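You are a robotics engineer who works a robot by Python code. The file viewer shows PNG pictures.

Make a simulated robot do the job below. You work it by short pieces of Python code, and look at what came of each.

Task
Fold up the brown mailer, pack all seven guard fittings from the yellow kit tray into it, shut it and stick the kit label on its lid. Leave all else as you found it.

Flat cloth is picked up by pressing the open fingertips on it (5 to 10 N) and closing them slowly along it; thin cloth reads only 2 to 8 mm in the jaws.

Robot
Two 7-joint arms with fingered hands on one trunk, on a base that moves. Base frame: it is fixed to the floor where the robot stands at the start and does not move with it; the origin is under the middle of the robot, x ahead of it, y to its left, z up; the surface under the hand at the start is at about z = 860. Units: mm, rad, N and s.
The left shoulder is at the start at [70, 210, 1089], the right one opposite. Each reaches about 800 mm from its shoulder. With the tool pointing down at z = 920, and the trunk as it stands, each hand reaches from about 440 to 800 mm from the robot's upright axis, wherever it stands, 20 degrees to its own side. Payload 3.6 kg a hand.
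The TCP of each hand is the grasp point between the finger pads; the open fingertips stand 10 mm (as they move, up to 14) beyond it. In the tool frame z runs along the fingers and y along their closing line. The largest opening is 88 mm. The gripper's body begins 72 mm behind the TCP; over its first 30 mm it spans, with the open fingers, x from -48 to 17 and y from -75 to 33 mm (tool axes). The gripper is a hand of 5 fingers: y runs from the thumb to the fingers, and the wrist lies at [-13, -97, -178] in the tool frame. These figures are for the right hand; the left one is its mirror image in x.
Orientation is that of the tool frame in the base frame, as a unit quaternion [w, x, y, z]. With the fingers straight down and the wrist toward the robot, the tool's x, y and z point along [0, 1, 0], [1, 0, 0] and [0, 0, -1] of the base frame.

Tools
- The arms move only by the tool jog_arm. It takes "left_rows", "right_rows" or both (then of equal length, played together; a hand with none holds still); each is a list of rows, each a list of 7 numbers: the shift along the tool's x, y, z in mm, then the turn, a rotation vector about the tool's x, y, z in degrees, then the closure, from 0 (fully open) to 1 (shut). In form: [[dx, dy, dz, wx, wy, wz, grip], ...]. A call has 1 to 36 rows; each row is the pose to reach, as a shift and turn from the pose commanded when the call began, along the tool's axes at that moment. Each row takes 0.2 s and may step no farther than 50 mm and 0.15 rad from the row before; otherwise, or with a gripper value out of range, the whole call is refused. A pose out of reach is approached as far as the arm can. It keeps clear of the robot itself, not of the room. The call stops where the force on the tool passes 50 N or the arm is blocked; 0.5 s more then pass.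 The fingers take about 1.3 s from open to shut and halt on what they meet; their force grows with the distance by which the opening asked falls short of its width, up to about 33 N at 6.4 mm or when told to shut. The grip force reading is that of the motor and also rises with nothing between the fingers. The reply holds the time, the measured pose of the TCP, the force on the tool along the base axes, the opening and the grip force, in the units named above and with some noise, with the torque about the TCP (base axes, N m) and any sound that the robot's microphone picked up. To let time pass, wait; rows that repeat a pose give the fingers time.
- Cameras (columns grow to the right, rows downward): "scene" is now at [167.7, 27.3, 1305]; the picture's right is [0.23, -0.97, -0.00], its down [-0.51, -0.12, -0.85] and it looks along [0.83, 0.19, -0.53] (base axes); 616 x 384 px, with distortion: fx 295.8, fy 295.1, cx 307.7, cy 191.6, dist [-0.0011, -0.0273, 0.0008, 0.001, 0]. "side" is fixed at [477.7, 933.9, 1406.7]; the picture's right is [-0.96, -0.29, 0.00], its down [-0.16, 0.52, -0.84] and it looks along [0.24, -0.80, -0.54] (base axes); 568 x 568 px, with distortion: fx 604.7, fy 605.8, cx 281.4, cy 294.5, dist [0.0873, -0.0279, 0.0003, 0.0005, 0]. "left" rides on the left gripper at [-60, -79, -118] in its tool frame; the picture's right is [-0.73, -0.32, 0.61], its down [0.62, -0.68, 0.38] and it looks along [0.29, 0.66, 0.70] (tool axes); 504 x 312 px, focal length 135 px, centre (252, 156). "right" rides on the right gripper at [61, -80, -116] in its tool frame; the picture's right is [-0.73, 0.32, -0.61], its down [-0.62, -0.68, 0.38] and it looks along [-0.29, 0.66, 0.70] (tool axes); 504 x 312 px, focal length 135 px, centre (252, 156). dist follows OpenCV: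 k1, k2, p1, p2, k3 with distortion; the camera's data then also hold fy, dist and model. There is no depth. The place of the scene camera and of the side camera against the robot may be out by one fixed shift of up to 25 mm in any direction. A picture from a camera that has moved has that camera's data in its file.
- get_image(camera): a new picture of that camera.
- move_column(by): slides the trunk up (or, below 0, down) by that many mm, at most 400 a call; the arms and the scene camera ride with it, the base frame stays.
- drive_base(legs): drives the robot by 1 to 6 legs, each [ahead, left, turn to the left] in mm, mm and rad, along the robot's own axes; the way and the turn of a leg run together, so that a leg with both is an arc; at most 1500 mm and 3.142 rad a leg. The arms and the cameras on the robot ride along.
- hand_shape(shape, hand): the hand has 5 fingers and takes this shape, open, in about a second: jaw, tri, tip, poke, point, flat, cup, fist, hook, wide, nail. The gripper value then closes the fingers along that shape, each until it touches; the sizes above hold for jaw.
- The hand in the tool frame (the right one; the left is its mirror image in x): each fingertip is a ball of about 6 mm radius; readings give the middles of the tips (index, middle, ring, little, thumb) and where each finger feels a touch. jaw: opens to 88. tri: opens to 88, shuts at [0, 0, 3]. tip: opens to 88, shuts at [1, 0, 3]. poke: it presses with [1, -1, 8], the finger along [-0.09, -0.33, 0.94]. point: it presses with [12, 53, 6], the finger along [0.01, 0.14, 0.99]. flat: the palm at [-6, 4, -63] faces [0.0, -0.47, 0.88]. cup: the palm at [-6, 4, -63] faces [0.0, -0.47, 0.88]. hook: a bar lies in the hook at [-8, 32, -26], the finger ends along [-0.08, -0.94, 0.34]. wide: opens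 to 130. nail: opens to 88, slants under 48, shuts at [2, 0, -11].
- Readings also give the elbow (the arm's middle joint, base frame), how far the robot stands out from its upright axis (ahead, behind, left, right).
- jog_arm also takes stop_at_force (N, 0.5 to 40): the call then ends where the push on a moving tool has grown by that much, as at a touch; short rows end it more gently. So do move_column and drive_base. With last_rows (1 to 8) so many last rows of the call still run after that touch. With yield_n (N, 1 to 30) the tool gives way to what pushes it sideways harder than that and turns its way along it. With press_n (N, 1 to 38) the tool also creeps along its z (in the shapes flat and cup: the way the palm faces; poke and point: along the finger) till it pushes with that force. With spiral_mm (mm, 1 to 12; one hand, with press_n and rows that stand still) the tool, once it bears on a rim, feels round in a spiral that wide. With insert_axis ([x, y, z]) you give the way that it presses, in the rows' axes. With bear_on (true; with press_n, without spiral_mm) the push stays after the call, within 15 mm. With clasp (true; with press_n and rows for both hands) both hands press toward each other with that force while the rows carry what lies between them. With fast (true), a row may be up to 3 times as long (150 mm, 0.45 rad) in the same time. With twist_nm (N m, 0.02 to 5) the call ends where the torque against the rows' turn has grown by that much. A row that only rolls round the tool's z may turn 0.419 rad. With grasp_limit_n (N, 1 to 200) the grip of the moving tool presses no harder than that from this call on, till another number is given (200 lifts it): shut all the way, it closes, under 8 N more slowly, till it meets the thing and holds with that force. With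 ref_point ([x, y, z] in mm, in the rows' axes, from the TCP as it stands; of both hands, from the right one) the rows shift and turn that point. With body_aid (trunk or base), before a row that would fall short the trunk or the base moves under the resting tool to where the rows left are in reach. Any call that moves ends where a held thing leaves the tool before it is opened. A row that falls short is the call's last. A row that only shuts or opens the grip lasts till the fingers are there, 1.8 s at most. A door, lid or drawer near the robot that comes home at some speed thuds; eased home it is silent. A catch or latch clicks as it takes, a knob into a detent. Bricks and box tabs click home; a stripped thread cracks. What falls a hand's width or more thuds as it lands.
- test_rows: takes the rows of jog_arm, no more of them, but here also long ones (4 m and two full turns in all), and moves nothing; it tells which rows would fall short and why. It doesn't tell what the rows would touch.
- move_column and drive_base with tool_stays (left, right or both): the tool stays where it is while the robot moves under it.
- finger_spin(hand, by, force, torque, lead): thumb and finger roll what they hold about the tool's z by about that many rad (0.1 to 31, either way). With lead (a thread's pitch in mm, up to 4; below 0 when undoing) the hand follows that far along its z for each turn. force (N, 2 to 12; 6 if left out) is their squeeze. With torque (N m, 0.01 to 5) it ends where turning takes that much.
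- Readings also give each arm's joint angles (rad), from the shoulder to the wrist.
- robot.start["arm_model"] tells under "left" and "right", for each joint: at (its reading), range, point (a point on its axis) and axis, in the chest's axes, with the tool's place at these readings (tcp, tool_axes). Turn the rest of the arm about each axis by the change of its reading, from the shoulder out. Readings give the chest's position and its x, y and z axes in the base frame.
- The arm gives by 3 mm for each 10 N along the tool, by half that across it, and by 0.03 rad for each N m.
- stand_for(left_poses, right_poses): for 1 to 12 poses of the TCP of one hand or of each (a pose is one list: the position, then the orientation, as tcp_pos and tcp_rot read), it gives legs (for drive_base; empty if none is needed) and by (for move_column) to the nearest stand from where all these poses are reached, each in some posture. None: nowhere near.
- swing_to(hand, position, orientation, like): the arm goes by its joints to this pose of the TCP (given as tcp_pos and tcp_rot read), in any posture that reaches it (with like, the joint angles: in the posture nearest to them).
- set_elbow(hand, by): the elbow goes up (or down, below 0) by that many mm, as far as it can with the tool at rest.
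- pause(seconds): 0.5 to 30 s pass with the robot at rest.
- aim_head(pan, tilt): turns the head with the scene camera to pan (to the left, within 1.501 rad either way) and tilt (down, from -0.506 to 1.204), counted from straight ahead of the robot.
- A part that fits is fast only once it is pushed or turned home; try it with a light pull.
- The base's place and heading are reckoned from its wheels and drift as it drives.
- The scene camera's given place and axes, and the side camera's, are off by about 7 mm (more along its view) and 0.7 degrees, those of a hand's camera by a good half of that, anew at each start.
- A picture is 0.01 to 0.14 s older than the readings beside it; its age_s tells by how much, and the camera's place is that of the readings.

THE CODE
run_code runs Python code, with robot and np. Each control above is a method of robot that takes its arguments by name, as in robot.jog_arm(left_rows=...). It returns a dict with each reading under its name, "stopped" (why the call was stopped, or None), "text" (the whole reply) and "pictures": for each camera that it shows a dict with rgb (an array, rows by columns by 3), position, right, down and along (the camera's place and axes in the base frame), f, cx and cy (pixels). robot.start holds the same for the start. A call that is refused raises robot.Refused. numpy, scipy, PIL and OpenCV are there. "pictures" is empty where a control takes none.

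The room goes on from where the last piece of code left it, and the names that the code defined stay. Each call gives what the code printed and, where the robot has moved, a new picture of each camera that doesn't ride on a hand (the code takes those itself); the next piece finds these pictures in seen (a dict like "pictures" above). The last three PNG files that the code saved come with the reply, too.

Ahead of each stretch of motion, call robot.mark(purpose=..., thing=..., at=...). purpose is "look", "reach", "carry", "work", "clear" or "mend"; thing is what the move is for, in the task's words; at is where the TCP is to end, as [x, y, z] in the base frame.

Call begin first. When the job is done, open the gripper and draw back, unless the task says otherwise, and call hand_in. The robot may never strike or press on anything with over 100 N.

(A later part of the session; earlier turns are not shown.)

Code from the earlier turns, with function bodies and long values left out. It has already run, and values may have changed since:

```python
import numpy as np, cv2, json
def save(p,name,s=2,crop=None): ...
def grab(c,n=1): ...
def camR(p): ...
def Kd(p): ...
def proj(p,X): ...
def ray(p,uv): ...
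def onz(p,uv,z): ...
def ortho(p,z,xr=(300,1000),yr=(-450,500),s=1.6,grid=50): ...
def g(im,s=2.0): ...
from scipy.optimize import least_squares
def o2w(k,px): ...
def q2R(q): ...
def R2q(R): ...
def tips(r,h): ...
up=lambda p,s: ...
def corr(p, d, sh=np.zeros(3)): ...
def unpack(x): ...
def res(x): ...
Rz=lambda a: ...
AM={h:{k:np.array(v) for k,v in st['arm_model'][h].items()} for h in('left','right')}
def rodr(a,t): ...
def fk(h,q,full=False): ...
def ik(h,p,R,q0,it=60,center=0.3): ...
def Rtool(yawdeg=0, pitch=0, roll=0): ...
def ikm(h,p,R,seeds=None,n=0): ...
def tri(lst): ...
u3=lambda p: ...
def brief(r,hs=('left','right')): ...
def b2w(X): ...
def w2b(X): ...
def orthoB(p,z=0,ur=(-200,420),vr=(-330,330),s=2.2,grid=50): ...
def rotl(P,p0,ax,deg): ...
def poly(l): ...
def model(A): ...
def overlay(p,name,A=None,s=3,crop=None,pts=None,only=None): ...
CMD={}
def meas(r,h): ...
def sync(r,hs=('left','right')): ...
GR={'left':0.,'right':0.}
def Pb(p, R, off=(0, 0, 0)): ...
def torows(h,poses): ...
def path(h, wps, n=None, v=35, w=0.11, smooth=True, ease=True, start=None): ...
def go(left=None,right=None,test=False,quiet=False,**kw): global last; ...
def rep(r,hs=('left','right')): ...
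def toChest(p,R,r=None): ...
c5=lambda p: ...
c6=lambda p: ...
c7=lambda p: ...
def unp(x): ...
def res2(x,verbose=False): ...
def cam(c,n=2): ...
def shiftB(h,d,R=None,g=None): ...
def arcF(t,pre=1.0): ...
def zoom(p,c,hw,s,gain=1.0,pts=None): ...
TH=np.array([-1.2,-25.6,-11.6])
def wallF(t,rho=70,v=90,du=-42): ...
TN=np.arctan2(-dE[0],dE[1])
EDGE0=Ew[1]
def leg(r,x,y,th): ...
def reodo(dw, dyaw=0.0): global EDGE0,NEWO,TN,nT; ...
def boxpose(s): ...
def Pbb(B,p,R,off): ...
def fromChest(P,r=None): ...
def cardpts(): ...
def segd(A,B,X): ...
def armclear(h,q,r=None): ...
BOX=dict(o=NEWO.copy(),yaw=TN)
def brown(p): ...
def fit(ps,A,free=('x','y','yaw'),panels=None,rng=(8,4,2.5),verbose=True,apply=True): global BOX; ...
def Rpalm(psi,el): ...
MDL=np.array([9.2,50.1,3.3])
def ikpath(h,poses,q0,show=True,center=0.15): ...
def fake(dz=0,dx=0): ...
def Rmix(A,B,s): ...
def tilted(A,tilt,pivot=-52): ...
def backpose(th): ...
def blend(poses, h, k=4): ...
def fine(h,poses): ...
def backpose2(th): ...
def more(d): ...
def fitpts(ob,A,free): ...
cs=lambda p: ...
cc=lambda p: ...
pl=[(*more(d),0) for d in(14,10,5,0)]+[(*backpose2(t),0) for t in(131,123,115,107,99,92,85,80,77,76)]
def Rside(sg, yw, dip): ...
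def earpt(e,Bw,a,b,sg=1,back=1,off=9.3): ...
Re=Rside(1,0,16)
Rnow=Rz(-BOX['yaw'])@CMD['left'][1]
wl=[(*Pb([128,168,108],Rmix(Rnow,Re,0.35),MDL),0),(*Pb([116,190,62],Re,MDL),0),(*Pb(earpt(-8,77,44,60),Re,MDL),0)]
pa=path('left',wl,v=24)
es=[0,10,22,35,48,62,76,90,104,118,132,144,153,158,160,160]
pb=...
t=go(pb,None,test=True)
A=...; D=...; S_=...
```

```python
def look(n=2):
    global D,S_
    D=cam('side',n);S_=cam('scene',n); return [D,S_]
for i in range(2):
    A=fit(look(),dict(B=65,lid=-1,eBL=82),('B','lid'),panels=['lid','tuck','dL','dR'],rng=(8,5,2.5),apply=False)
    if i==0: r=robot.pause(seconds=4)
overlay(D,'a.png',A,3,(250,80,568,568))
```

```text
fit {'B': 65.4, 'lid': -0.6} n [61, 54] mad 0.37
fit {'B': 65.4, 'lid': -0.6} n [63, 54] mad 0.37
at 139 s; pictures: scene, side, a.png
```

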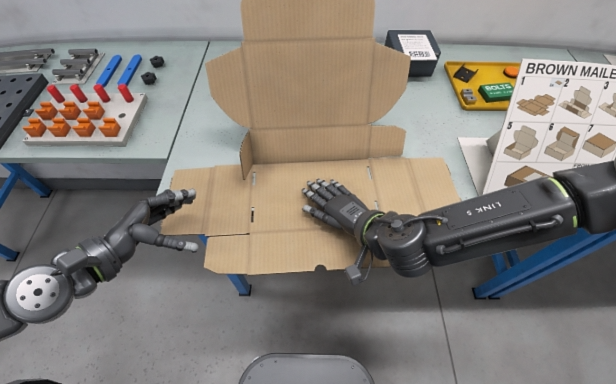

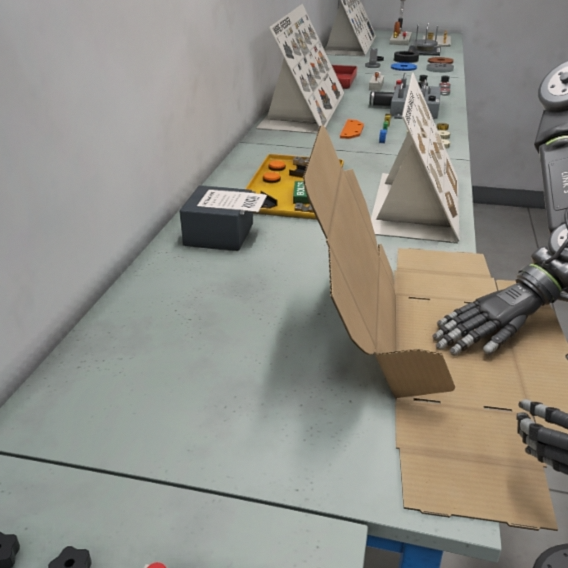

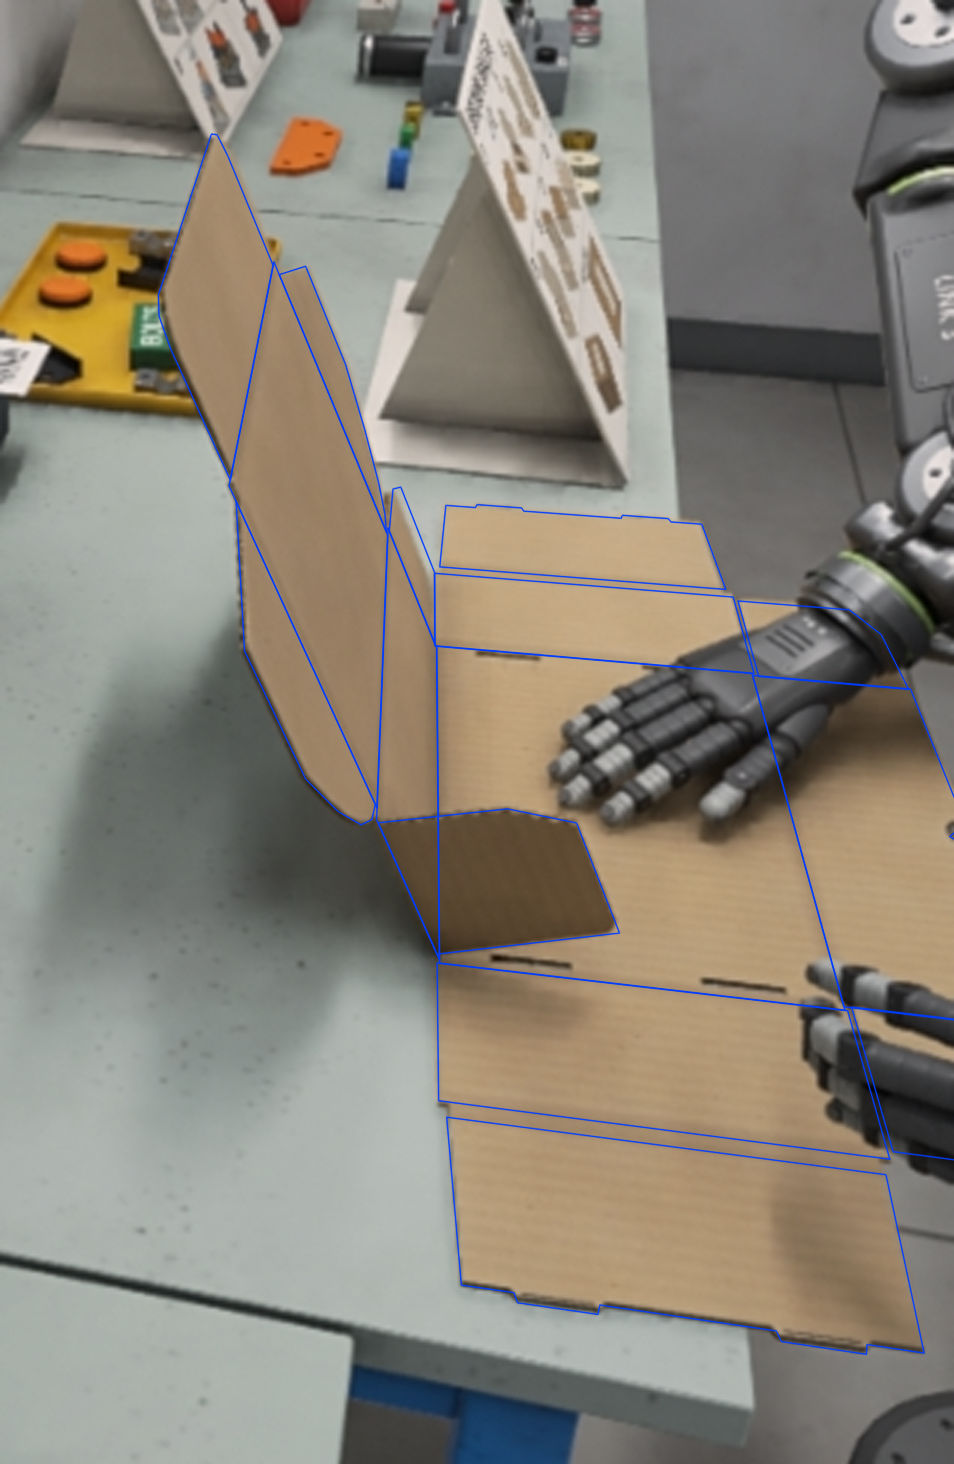

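```python
ST=dict(B=65.4,lid=-0.6,eBL=82,eBR=-4)
Rg=Rtool(-15,28)
def wallF(t,rho=69,v=70,off=9.3):
    t=np.radians(t); return [-82-rho*np.cos(t)-off*np.sin(t),v,rho*np.sin(t)-off*np.cos(t)]
robot.mark(purpose="reach",thing="brown mailer, front wall",at=[float(x) for x in Pb(wallF(-3),Rg,TH)[0]])
r=robot.move_column(by=95)
r=robot.hand_shape(shape='jaw',hand='right')
r=robot.hand_shape(shape='nail',hand='left'); last=r; sync(r); GR.update(left=0,right=0); rep(r)
A=fit(look(),ST,('x','y','yaw','B'))
Rhold=Rtool(72,0)
wr=[(*Pb([30,-38,40],Rhold),0.6),(*Pb([35,-38,14],Rhold),0.6)]
wl=[(*Pb([-165,110,75],Rtool(-25,25),TH),0.45),(*Pb([-177,74,10],Rg,TH),0.56),(*Pb([-172,70,-14],Rg,TH),0.56),(*Pb([-151,70,-14],Rg,TH),0.56)]
pl=path('left',wl,v=28);pr=path('right',wr,n=len(pl)); print(len(pl))
def Rfw(t): return Rtool(-15,28-26*np.clip((t-30)/110,0,1))
fw=[(*Pb(wallF(t,69-9*np.clip((t-60)/80,0,1)),Rfw(t),TH),0.56) for t in range(0,166,15)]
t=go(pl+fw,pr,test=True)
```

```text
t=142.6 stopped=None
 left: tcpB=[-88.15 204.54 176.3 ] cmdB=[-88.15 204.54 176.3 ] F_B=[0.16 0.38 0.5 ] w=80.9 g=0.0
   idx=[-40.21 211.99 175.82] mid=[-98.14 241.3  183.47] thumb=[-136.77  195.22  175.98] q=[-0.969, 1.332, 0.145, 2.393, 1.93, 0.239, 0.291] elb=[-28.1, 689.0, 1229.6]
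 right: tcpB=[-53.39 -31.29  52.3 ] cmdB=[-53.39 -31.29  52.3 ] F_B=[-0.26 -0.37 -0.5 ] w=82.4 g=0.0
   idx=[-15.51  -0.24  63.3 ] mid=[ -7.75 -11.18  62.23] thumb=[-93.8  -57.21  38.26] q=[1.346, 0.677, -2.199, 2.136, -0.157, -0.853, 1.7] elb=[309.3, -185.3, 1222.0]
fit {'x': -1.0, 'y': -1.0, 'yaw': -0.1, 'B': 65.2} n [151, 171] mad 0.33
18
left hand would fall short: row 5, 6, 7, 8, 9, 10, 11, 12, 28, 29, 30 (row 5: joint 4 at its end (1 is at the shoulder); short by 6.0 mm and 0.052 rad; another posture of the arm reaches the last pose; with body_aid the robot looks for a place from which the rows are in reach)
left fingertips at the last pose, as now bent (base frame): [[470.0, 258.0, 877.0], [418.0, 271.0, 916.0], [416.0, 286.0, 923.0], [416.0, 295.0, 929.0], [372.0, 270.0, 875.0]]
right fingertips at the last pose, as now bent (base frame): [[478.0, 218.0, 875.0], [492.0, 216.0, 874.0], [506.0, 215.0, 877.0], [518.0, 210.0, 894.0], [466.0, 119.0, 875.0]]
at 145 s; pictures: scene, side
```

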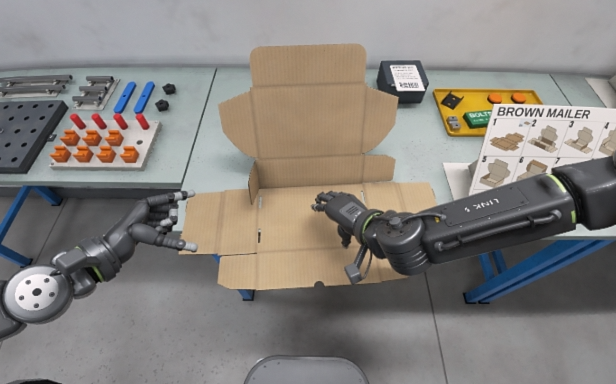

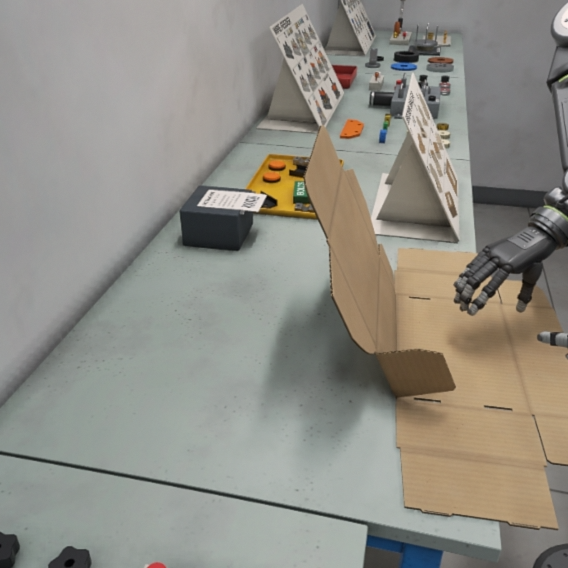

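```python
SHL=w2b(fromChest(AM['left']['point'][1])); print(SHL)
Rnow=Rz(-BOX['yaw'])@CMD['left'][1]
wl=[(*Pb([-135,150,75],Rmix(Rnow,Rtool(-30,20),0.55),TH),0.3),(*Pb([-172,85,22],Rtool(-25,24),TH),0.56),(*Pb([-172,70,-14],Rg,TH),0.56),(*Pb([-151,70,-14],Rg,TH),0.56)]
pl=path('left',wl,v=28);pr=path('right',wr,n=len(pl)); print(len(pl))
print([int(np.linalg.norm(w2b(p+R@[13,-97,-178])-SHL)) for p,R,g_ in pl+fw])
t=go(pl+fw,pr,test=True)
t=go(pl+fw,None,test=True)
_=ikpath('left',(pl+fw)[::2],last['left_joint angles'])
```

```text
[-371.31  249.9   429.44]
16
[277, 280, 283, 285, 287, 288, 289, 289, 288, 288, 293, 303, 322, 354, 362, 365, 361, 344, 330, 315, 306, 307, 314, 327, 344, 363, 379, 393]
left hand would fall short: row 26, 27, 28 (row 26: joint 5, 7 at its end (1 is at the shoulder); short by 17.0 mm and 0.07 rad; another posture of the arm reaches the last pose; with body_aid the robot looks for a place from which the rows are in reach)
left fingertips at the last pose, as now bent (base frame): [[470.0, 258.0, 877.0], [418.0, 271.0, 916.0], [416.0, 286.0, 923.0], [416.0, 295.0, 929.0], [372.0, 270.0, 875.0]]
right fingertips at the last pose, as now bent (base frame): [[478.0, 218.0, 875.0], [492.0, 216.0, 874.0], [506.0, 215.0, 877.0], [518.0, 210.0, 894.0], [466.0, 119.0, 875.0]]
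left hand would fall short: row 26, 27, 28 (row 26: joint 5, 7 at its end (1 is at the shoulder); short by 18.0 mm and 0.07 rad; another posture of the arm reaches the last pose; with body_aid the robot looks for a place from which the rows are in reach)
left fingertips at the last pose, as now bent (base frame): [[470.0, 258.0, 877.0], [418.0, 271.0, 916.0], [416.0, 286.0, 923.0], [416.0, 295.0, 929.0], [372.0, 270.0, 875.0]]
[-0.87  1.39  0.01  2.38  1.93  0.3   0.28] 0.0 0.13 elb [-368.  553.  372.] wr [-213.  352.  227.]
[-0.4   1.38 -0.49  2.36  2.16  0.34 -0.16] 0.0 0.16 elb [-351.  548.  353.] wr [-212.  333.  210.]
[-0.09  1.3  -0.85  2.34  2.39  0.42 -0.65] 0.0 0.17 elb [-337.  538.  326.] wr [-216.  306.  195.]
[ 0.11  1.21 -1.1   2.33  2.51  0.56 -1.02] 0.0 0.18 elb [-321.  525.  299.] wr [-224.  275.  182.]
[ 0.19  1.08 -1.26  2.34  2.53  0.77 -1.32] 0.0 0.18 elb [-310.  503.  264.] wr [-243.  233.  172.]
[ 0.15  0.9  -1.33  2.32  2.46  0.97 -1.6 ] 0.0 0.2 elb [-313.  469.  221.] wr [-270.  186.  161.]
[ 0.02  0.72 -1.28  2.2   2.32  1.06 -1.79] 0.0 0.31 elb [-342.  430.  181.] wr [-292.  145.  135.]
[-0.13  0.57 -1.14  2.04  2.13  1.03 -1.73] 0.0 0.39 elb [-382.  393.  157.] wr [-296.  120.   99.]
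[-0.16  0.54 -1.05  2.05  2.16  0.97 -1.79] 0.0 0.44 elb [-391.  387.  154.] wr [-284.  120.  104.]
[-0.2   0.53 -0.98  2.17  2.25  0.99 -1.95] 0.0 0.34 elb [-399.  386.  155.] wr [-279.  120.  140.]
[-0.13  0.48 -0.89  2.26  2.56  1.12 -2.21] 0.0 0.25 elb [-380.  371.  146.] wr [-243.  116.  185.]
[-0.02  0.4  -0.8   2.23  2.82  1.25 -2.39] 0.0 0.04 elb [-347.  350.  139.] wr [-193.  111.  210.]
[-0.07  0.12 -0.52  2.12  2.85  1.28 -2.78] 45.1 0.01 elb [-366.  271.  122.] wr [-143.  107.  216.]
[-0.06 -0.09 -0.35  1.97  2.85  1.26 -2.99] 46.0 0.01 elb [-366.  213.  124.] wr [-106.  103.  202.]
at 147 s; pictures: scene, side
```

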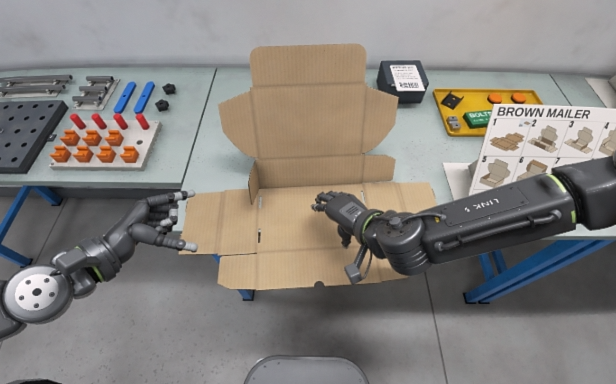

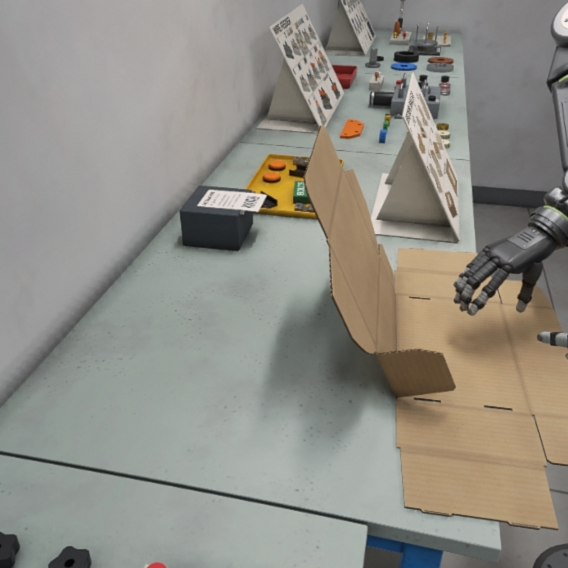

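```python
tgt=Pb([-180,80,45],Rtool(-20,25),TH)
q0=np.array(last['left_joint angles'])
q1,e,m,Pj=ik('left',*toChest(*tgt),[-0.3,0.65,-0.8,2.25,-0.7,-0.8,1.2],center=0.0); print(q1,e,m)
for s in np.linspace(0,1,9):
    p,R,Pj,_=fk('left',q0+(q1-q0)*s,True); print(round(s,2),w2b(fromChest([p+R@[0,-50,0],p+R@[0,49,2],p+R@[-60,-79,-118],Pj[5]])).round().tolist())
```

```text
[-0.33  0.57 -0.92  2.31 -0.81 -0.95  1.04] 3.0784582213479273e-13 0.20062036336916256
0.0 [[-140.0, 197.0, 177.0], [-42.0, 213.0, 176.0], [-184.0, 278.0, 276.0], [-216.0, 356.0, 231.0]]
0.12 [[-179.0, 185.0, 147.0], [-80.0, 184.0, 152.0], [-215.0, 263.0, 252.0], [-232.0, 349.0, 213.0]]
0.25 [[-214.0, 173.0, 112.0], [-116.0, 158.0, 119.0], [-243.0, 243.0, 224.0], [-246.0, 334.0, 195.0]]
0.38 [[-241.0, 162.0, 75.0], [-146.0, 135.0, 83.0], [-267.0, 219.0, 195.0], [-259.0, 313.0, 179.0]]
0.5 [[-256.0, 151.0, 41.0], [-164.0, 115.0, 49.0], [-285.0, 191.0, 167.0], [-270.0, 285.0, 167.0]]
0.62 [[-258.0, 139.0, 15.0], [-168.0, 99.0, 24.0], [-297.0, 160.0, 143.0], [-278.0, 252.0, 158.0]]
0.75 [[-246.0, 125.0, 0.0], [-157.0, 84.0, 15.0], [-301.0, 127.0, 124.0], [-286.0, 216.0, 155.0]]
0.88 [[-224.0, 107.0, 2.0], [-135.0, 70.0, 27.0], [-297.0, 92.0, 115.0], [-294.0, 178.0, 157.0]]
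1.0 [[-196.0, 87.0, 24.0], [-111.0, 56.0, 64.0], [-288.0, 57.0, 119.0], [-302.0, 139.0, 166.0]]
at 147 s; pictures: none, as the robot has not moved
```

```python
tgt=Pb([-176,80,68],Rtool(-20,25),TH)
q1,e,m,Pj=ik('left',*toChest(*tgt),q1,center=0.0); print(q1)
r=robot.swing_to(hand='left',position=[float(x) for x in tgt[0]],orientation=[float(x) for x in R2q(tgt[1])],like=[float(x) for x in q1]); last=r; sync(r,['left']); rep(r,['left'])
wl=[(*Pb([-176,74,22],Rg,TH),0.56),(*Pb([-173,70,-14],Rg,TH),0.56),(*Pb([-151,70,-14],Rg,TH),0.56)]
pl=path('left',wl,v=20);pr=path('right',wr,n=len(pl)); print(len(pl))
t=go(pl+fw,pr,test=True)
if 'short' not in t['text']:
    r=go(pl,pr)
    robot.mark(purpose="work",thing="brown mailer, hold the base down",at=[float(x) for x in wr[-1][0]])
    r=go(None,[(*CMD['right'],0.6)]*5,press_n=26,bear_on=True)
    A=fit(look(),ST,('x','y','yaw','B'))
    overlay(cam('left'),'a.png',A,2.5); overlay(S_,'b.png',A,3)
```

```text
[-0.31  0.58 -0.92  2.39 -0.76 -1.01  0.97]
t=152.4 stopped=None
 left: tcpB=[-148.62   70.67   68.6 ] cmdB=[-148.62   70.67   68.6 ] F_B=[0.33 0.15 0.2 ] w=81.8 g=0.0
   idx=[-106.1    55.2    87.72] mid=[-164.3    83.71  102.36] thumb=[-190.58   85.94   47.22] q=[-0.346, 0.559, -0.887, 2.389, -0.75, -0.981, 0.935] elb=[-51.5, 529.6, 1032.6]
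8
every row is in reach
left fingertips at the last pose, as now bent (base frame): [[471.0, 259.0, 877.0], [418.0, 272.0, 916.0], [417.0, 286.0, 923.0], [417.0, 295.0, 928.0], [372.0, 270.0, 874.0]]
right fingertips at the last pose, as now bent (base frame): [[478.0, 218.0, 875.0], [492.0, 216.0, 874.0], [506.0, 215.0, 877.0], [518.0, 210.0, 894.0], [466.0, 119.0, 875.0]]
t=154.7 stopped=None
 left joints allow a turn about the tool's z of: [4.538, -1.047]
 right joints allow a turn about the tool's z of: [3.142, -1.396]
 left: tcpB=[-125.64   65.41  -12.3 ] cmdB=[-123.6    63.9   -12.22] F_B=[ 0.75  0.3  -0.7 ] w=38.1 g=0.0
   idx=[-109.24   59.68    8.42] mid=[-144.02   77.69   20.37] thumb=[-153.59   71.66  -15.1 ] q=[-0.349, 0.435, -0.841, 2.037, -1.023, -0.791, 1.237] elb=[-54.4, 498.4, 1014.6]
 right: tcpB=[ 36.18 -37.94  14.3 ] cmdB=[ 35. -38.  14.] F_B=[ 0.44 -0.47  0.3 ] w=32.8 g=0.0
   idx=[ 37.78 -16.45  11.45] mid=[ 51.93 -20.17  11.22] thumb=[ 30.29 -57.37  12.26] q=[1.625, 0.278, -2.534, 1.452, 0.131, 0.188, 1.436] elb=[358.7, -75.5, 1284.5]
t=156.4 stopped=None
 left_mean force: [0.27, 0.05, 0.07]
 right_mean force: [-0.08, -1.1, 18.26]
 right_still pressing with: 26
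 right_touch: [[7.8, 22.8, 10.0], [-7.5, 22.4, 10.0], -, -, [2.7, -27.5, 10.2]]
 right joints allow a turn about the tool's z of: [3.142, -1.222]
 right: tcpB=[ 37.85 -36.87   9.3 ] cmdB=[ 37.94 -36.65   1.29] F_B=[-0.61 -1.43 26.7 ] w=34.5 g=0.1
   idx=[ 40.18 -14.15   6.55] mid=[ 54.23 -16.25   6.25] thumb=[ 30.05 -61.14   5.65] q=[1.602, 0.269, -2.529, 1.421, 0.131, 0.199, 1.431] elb=[360.0, -74.5, 1277.4]
fit {'x': 0.2, 'y': 0.0, 'yaw': 0.0, 'B': 65.3} n [157, 162] mad 0.35
at 156 s; pictures: scene, side, a.png, b.png
```

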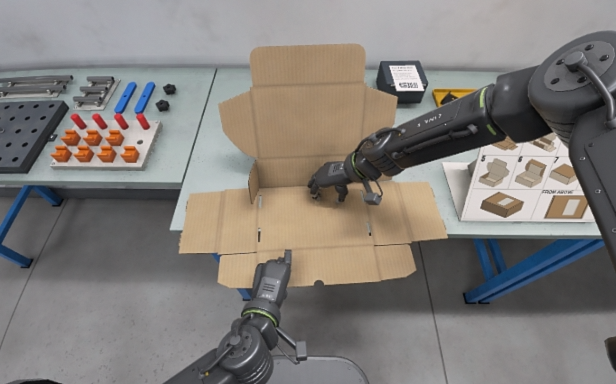

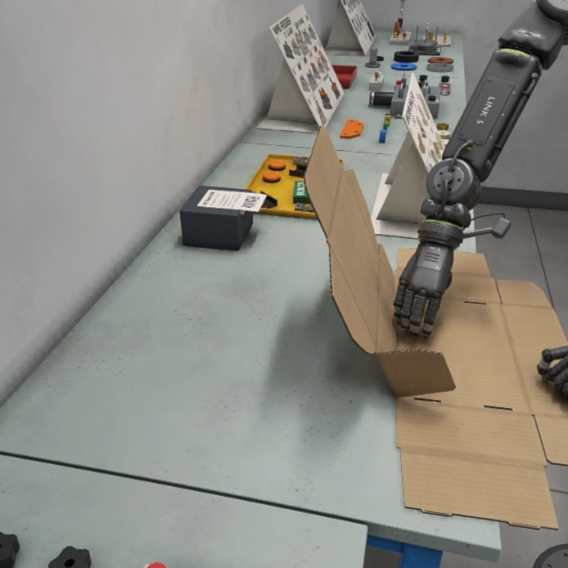

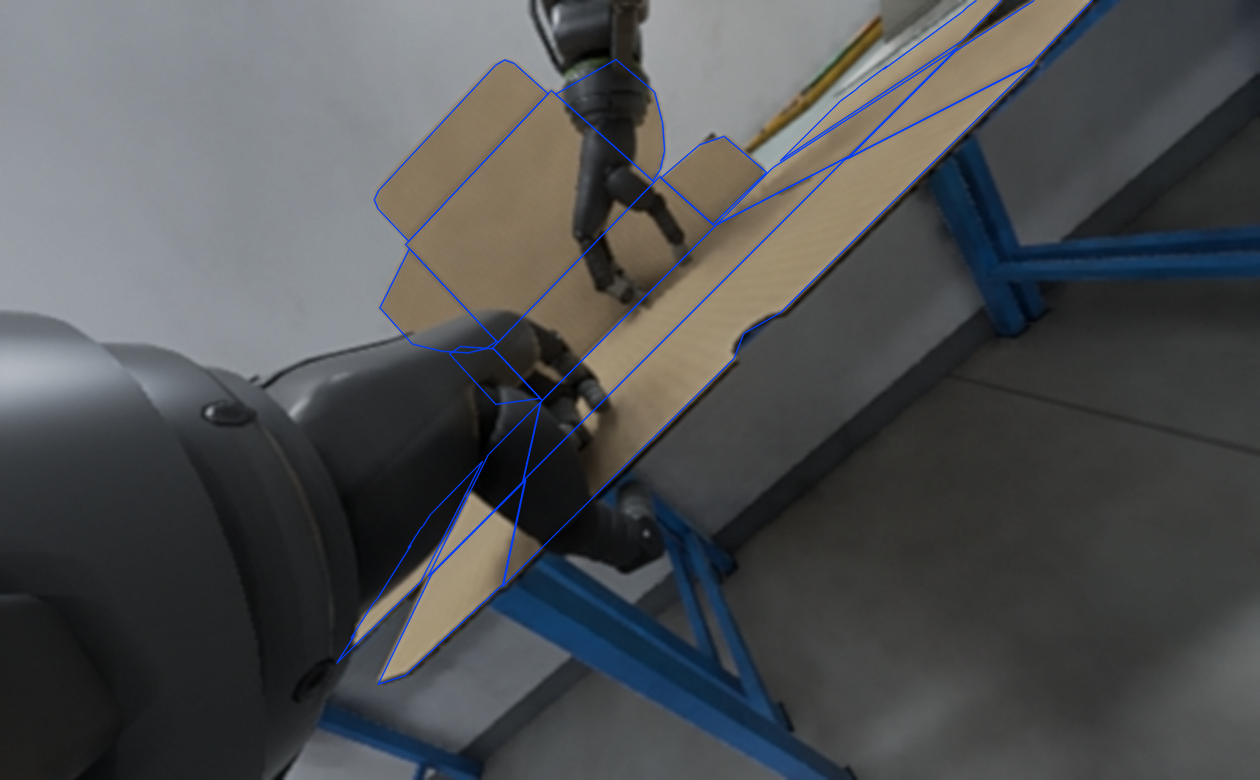

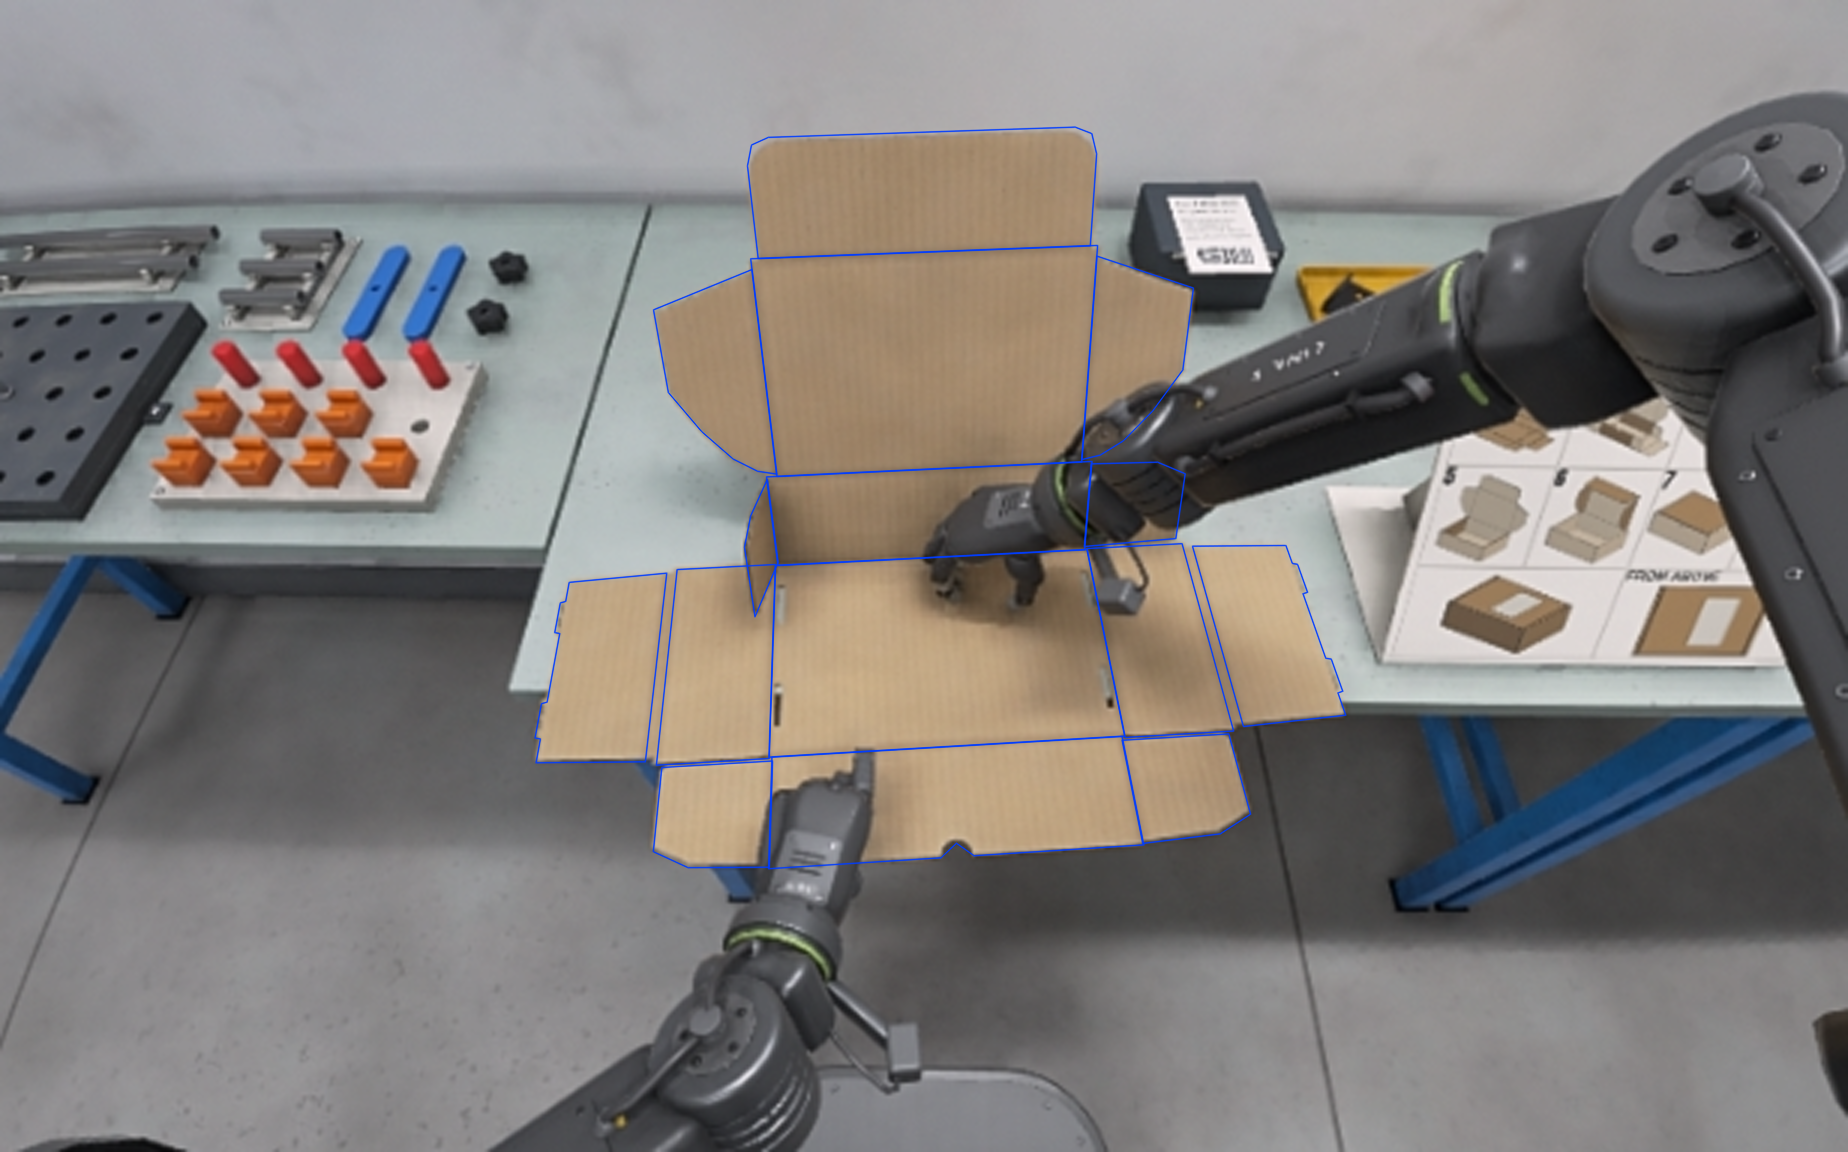

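```python
r=go(None,[(*CMD['right'],0.6)]*2,press_n=34,bear_on=True,quiet=True)
def fwpose(t): return (*Pb(wallF(t,67-6*np.clip((t-60)/80,0,1)),Rfw(t),TH),0.56)
robot.mark(purpose="work",thing="brown mailer, fold the front wall up",at=[float(x) for x in fwpose(160)[0]])
pl=[fwpose(t) for t in(-2,2,7,13,20,28,37,47,58,69,80,91,102,113,123,132,139,144,146,146,146)]
r=go(fine('left',pl),None); rep(r,['right'])
look(); A=fit([D,S_],{**ST,'F':143},('x','y','yaw'),panels=['iL','iR','oL','oR','lid','tuck','dL','dR'])
overlay(D,'a.png',A,5,(370,200,568,540)); overlay(S_,'b.png',A,5,(160,130,470,300))
```

```text
t=162.0 stopped=None
 left_mean force: [-4.67, 0.74, 6.51]
 left_touch: [-, -, -, -, [-1.7, -22.9, -4.8]]
 right_mean force: [1.5, -4.06, 32.05]
 right_still pressing with: 34
 right_touch: [[8.4, 24.8, 11.3], [-7.3, 22.0, 9.8], -, -, [2.9, -28.0, 10.1]]
 left joints allow a turn about the tool's z of: [4.014, -0.349]
 left: tcpB=[-14.37  65.27  34.6 ] cmdB=[-11.21  64.43  31.12] F_B=[-3.5   0.91  5.3 ] w=40.0 g=0.0
   idx=[ 8.99 57.52 45.79] mid=[-17.11  73.29  73.12] thumb=[-42.14  69.21  45.01] q=[0.161, 0.316, -0.702, 2.002, -0.026, -1.337, 0.614] elb=[94.5, 475.2, 1001.6]
t=162.0 stopped=None
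 left_mean force: [-4.67, 0.74, 6.51]
 left_touch: [-, -, -, -, [-1.7, -22.9, -4.8]]
 right_mean force: [1.5, -4.06, 32.05]
 right_still pressing with: 34
 right_touch: [[8.4, 24.8, 11.3], [-7.3, 22.0, 9.8], -, -, [2.9, -28.0, 10.1]]
 left joints allow a turn about the tool's z of: [4.014, -0.349]
 right: tcpB=[ 37.5  -37.27   9.1 ] cmdB=[ 37.5  -36.84  -0.71] F_B=[-0.32 -4.3  33.3 ] w=35.3 g=0.0
   idx=[ 39.51 -12.87   6.33] mid=[ 53.52 -18.3    6.78] thumb=[ 30.51 -60.22   7.35] q=[1.597, 0.271, -2.525, 1.414, 0.129, 0.201, 1.428] elb=[358.6, -76.3, 1276.7]
fit {'x': 0.4, 'y': -0.0, 'yaw': 0.0} n [139, 124] mad 0.33
at 162 s; pictures: scene, side, a.png, b.png
```

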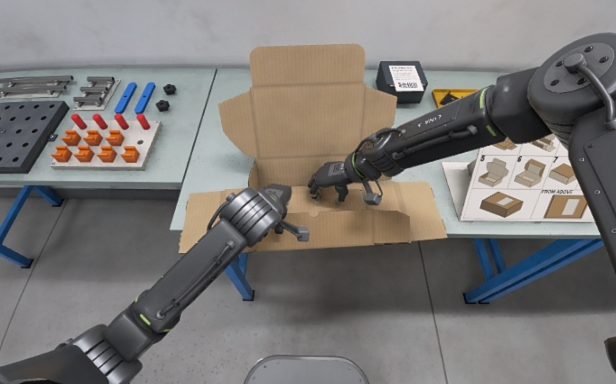

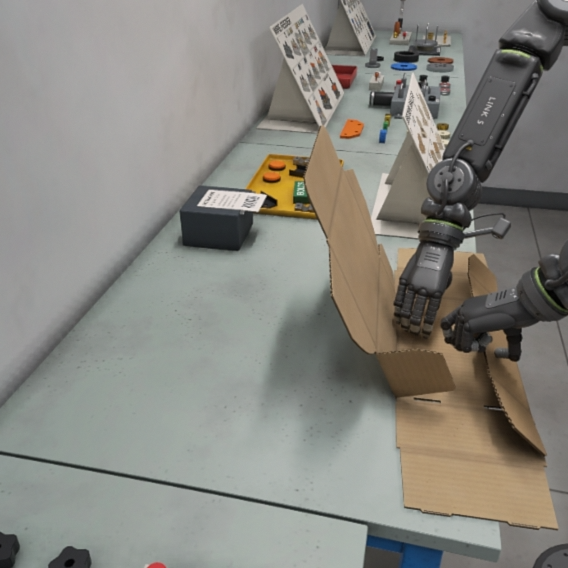

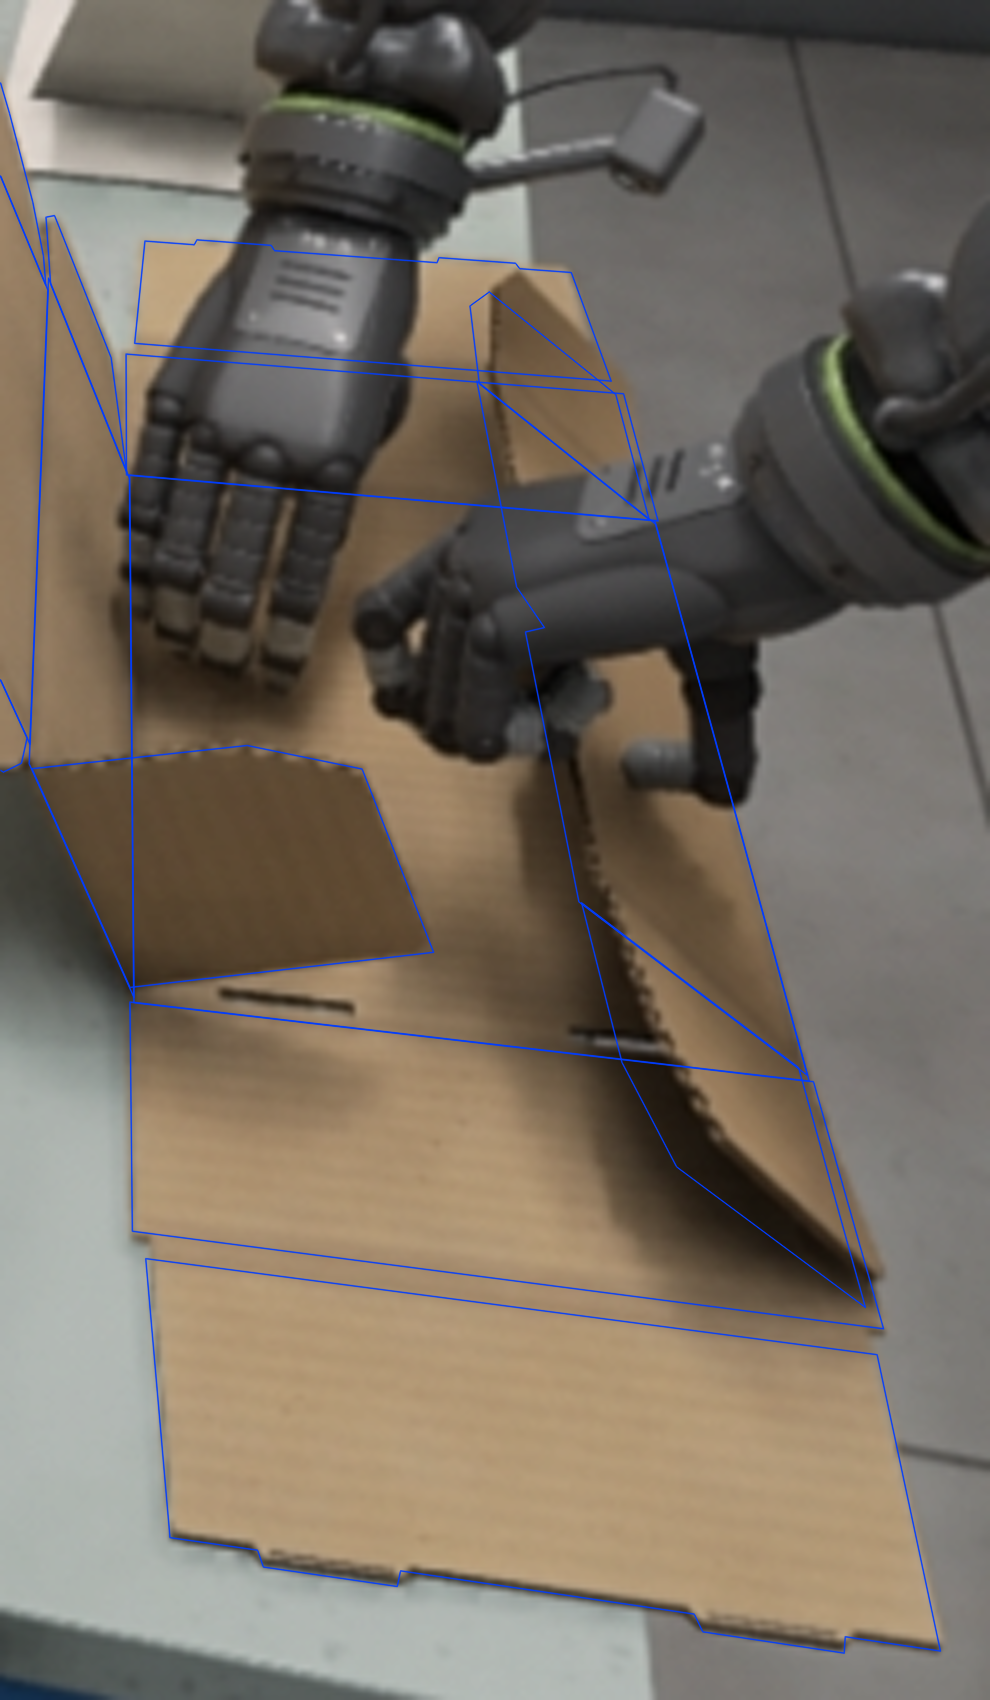

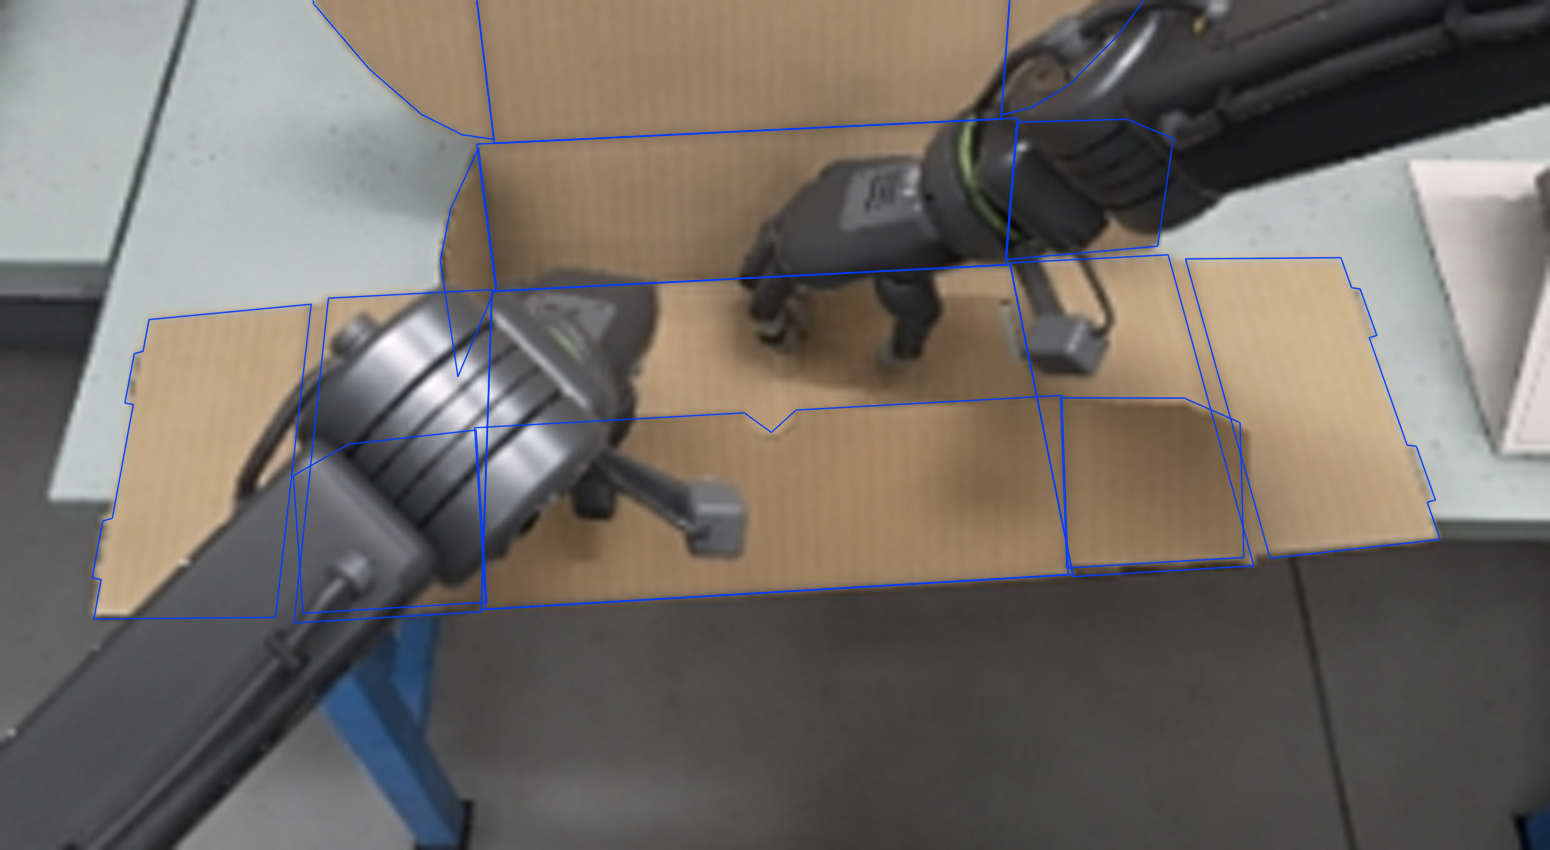

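```python
look()
save(D,'side.png',2)
save(S_,'scene.png',2)
print(BOX, ST)
```

```text
{'o': array([433.28, 200.3 , 863.  ]), 'yaw': np.float64(0.1447960323729751)} {'B': 65.4, 'lid': -0.6, 'eBL': 82, 'eBR': -4}
at 162 s; pictures: side.png, scene.png
```

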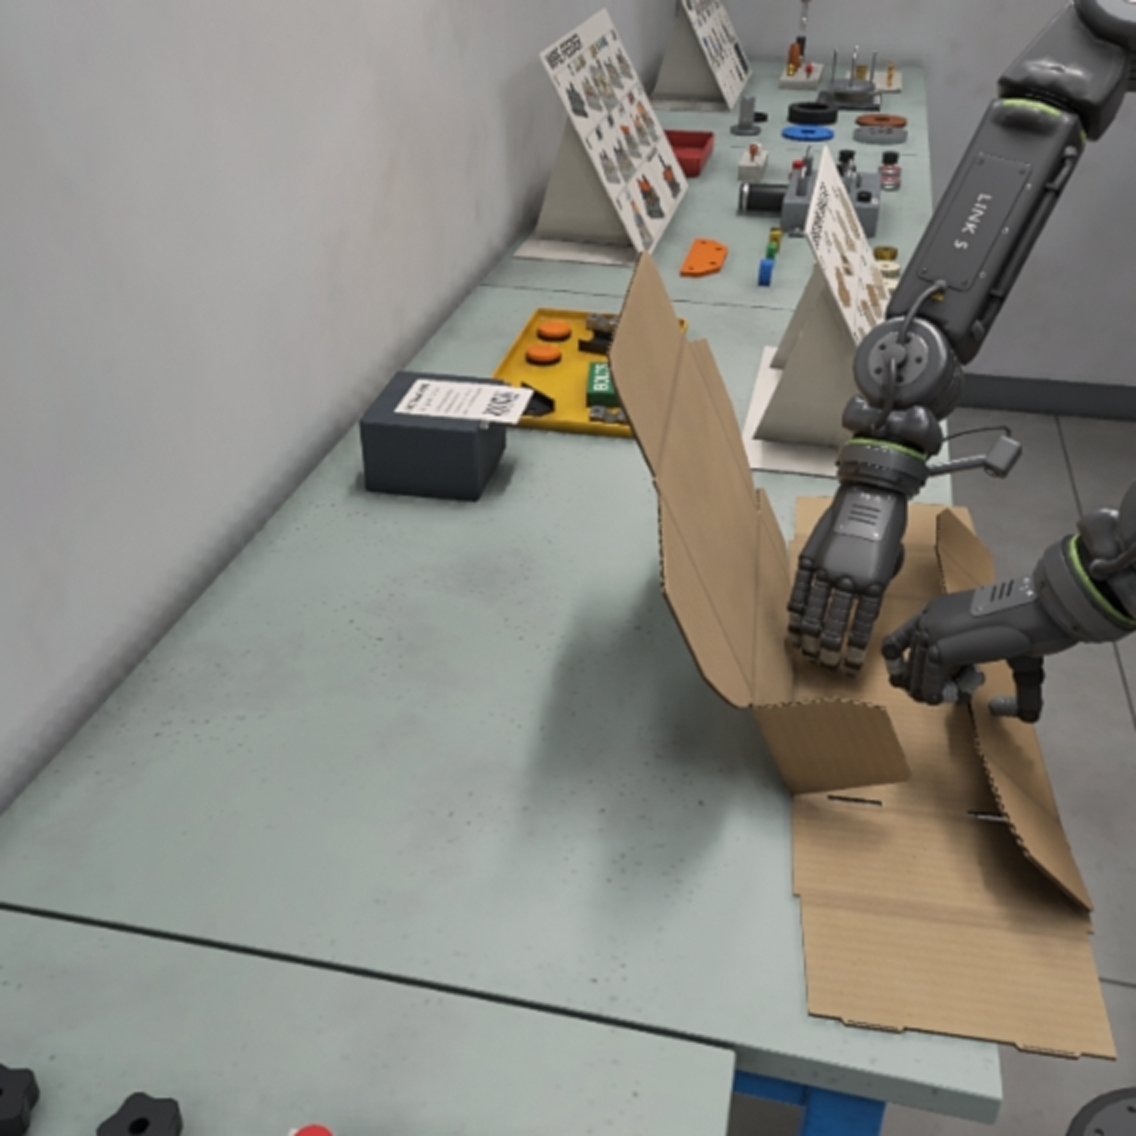

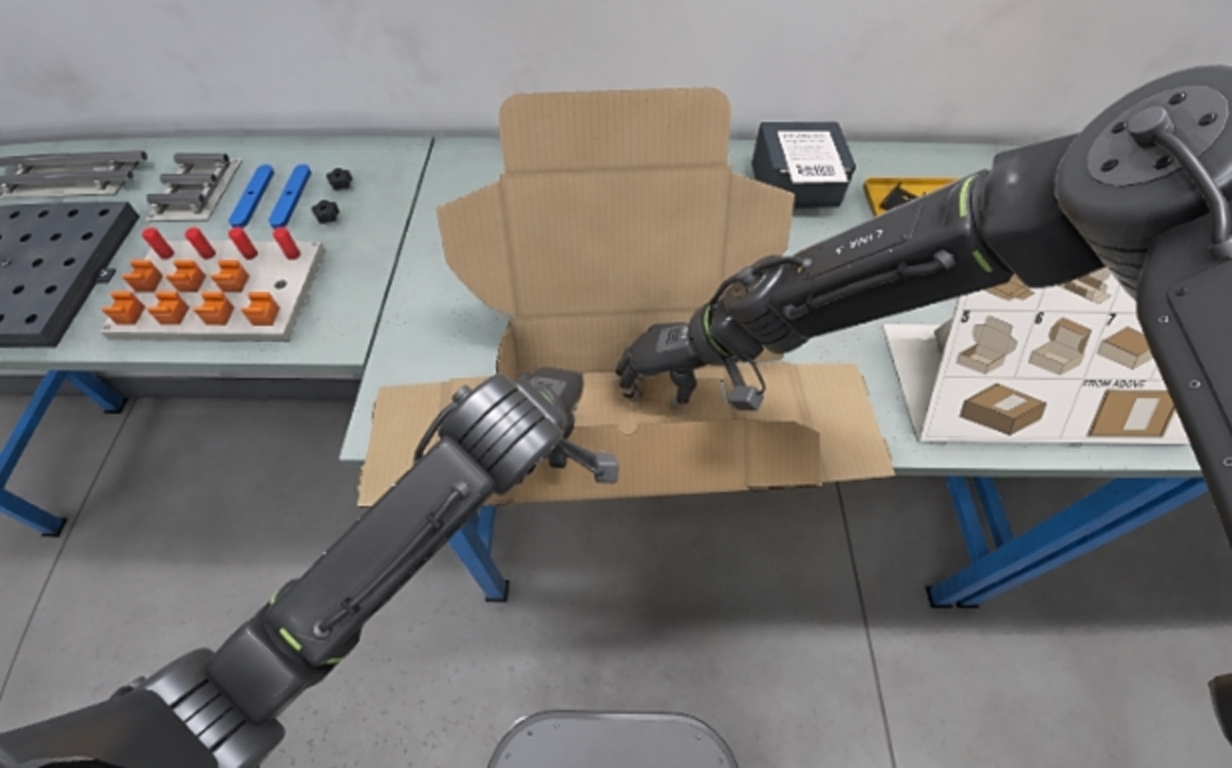

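```python
robot.mark(purpose="work",thing="mailer front wall",at=[float(x) for x in fwpose(170)[0]])
ps=[fwpose(t) for t in (150,155,160,165,170)]
r=go(left=ps,stop_at_force=9)
print(r['text'].split('\n')[0:8])
look()
T=w2b(tips(r,'left'))[4]; print('thumb angle',np.degrees(np.arctan2(T[2],-(T[0]+82))),np.hypot(T[2],T[0]+82))
save(D,'side.png',4,(340,220,568,540))
```

```text
t=163.2 stopped=stopped in row 3 (left hand): the force on the tool changed by as much as was asked; the commanded pose now lies on the row's line, as far along as the tool got
 left_touch: [-, -, -, -, [-1.9, -24.1, -4.3]]
 right_still pressing with: 34
 right_touch: [[8.1, 24.1, 9.7], [-6.9, 23.7, 10.4], -, -, [3.2, -27.2, 10.1]]
 left joints allow a turn about the tool's z of: [4.014, -0.349]
 stopped in row 3 (left hand): the force on the tool changed by as much as was asked; the commanded pose now lies on the row's line, as far along as the tool got
 left: tcpB=[-13.45  64.92  34.5 ] cmdB=[-12.52  64.83  33.  ] F_B=[-6.08  0.58  4.9 ] w=39.1 g=0.1
   idx=[ 9.98 57.19 45.55] mid=[-15.98  72.9   73.04] thumb=[-42.23  67.55  44.65] q=[0.168, 0.312, -0.698, 1.991, -0.017, -1.335, 0.609] elb=[97.1, 472.4, 1001.1]
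['time_s: 163.2', 'left_tcp_pos: [410.6, 262.6, 897.5]', 'left_tcp_rot: [0.014, 0.748, 0.664, 0.01]', 'left_contact_force: [-6.1, -0.3, 4.9]', 'left_torque: [0.01, 0.11, 0.0]', 'left_width: 39.1', 'left_grasp_force: 0.1', 'left_shape: nail']
thumb angle 131.6933665575546 59.79596442728563
at 163 s; pictures: scene, side, side.png
```

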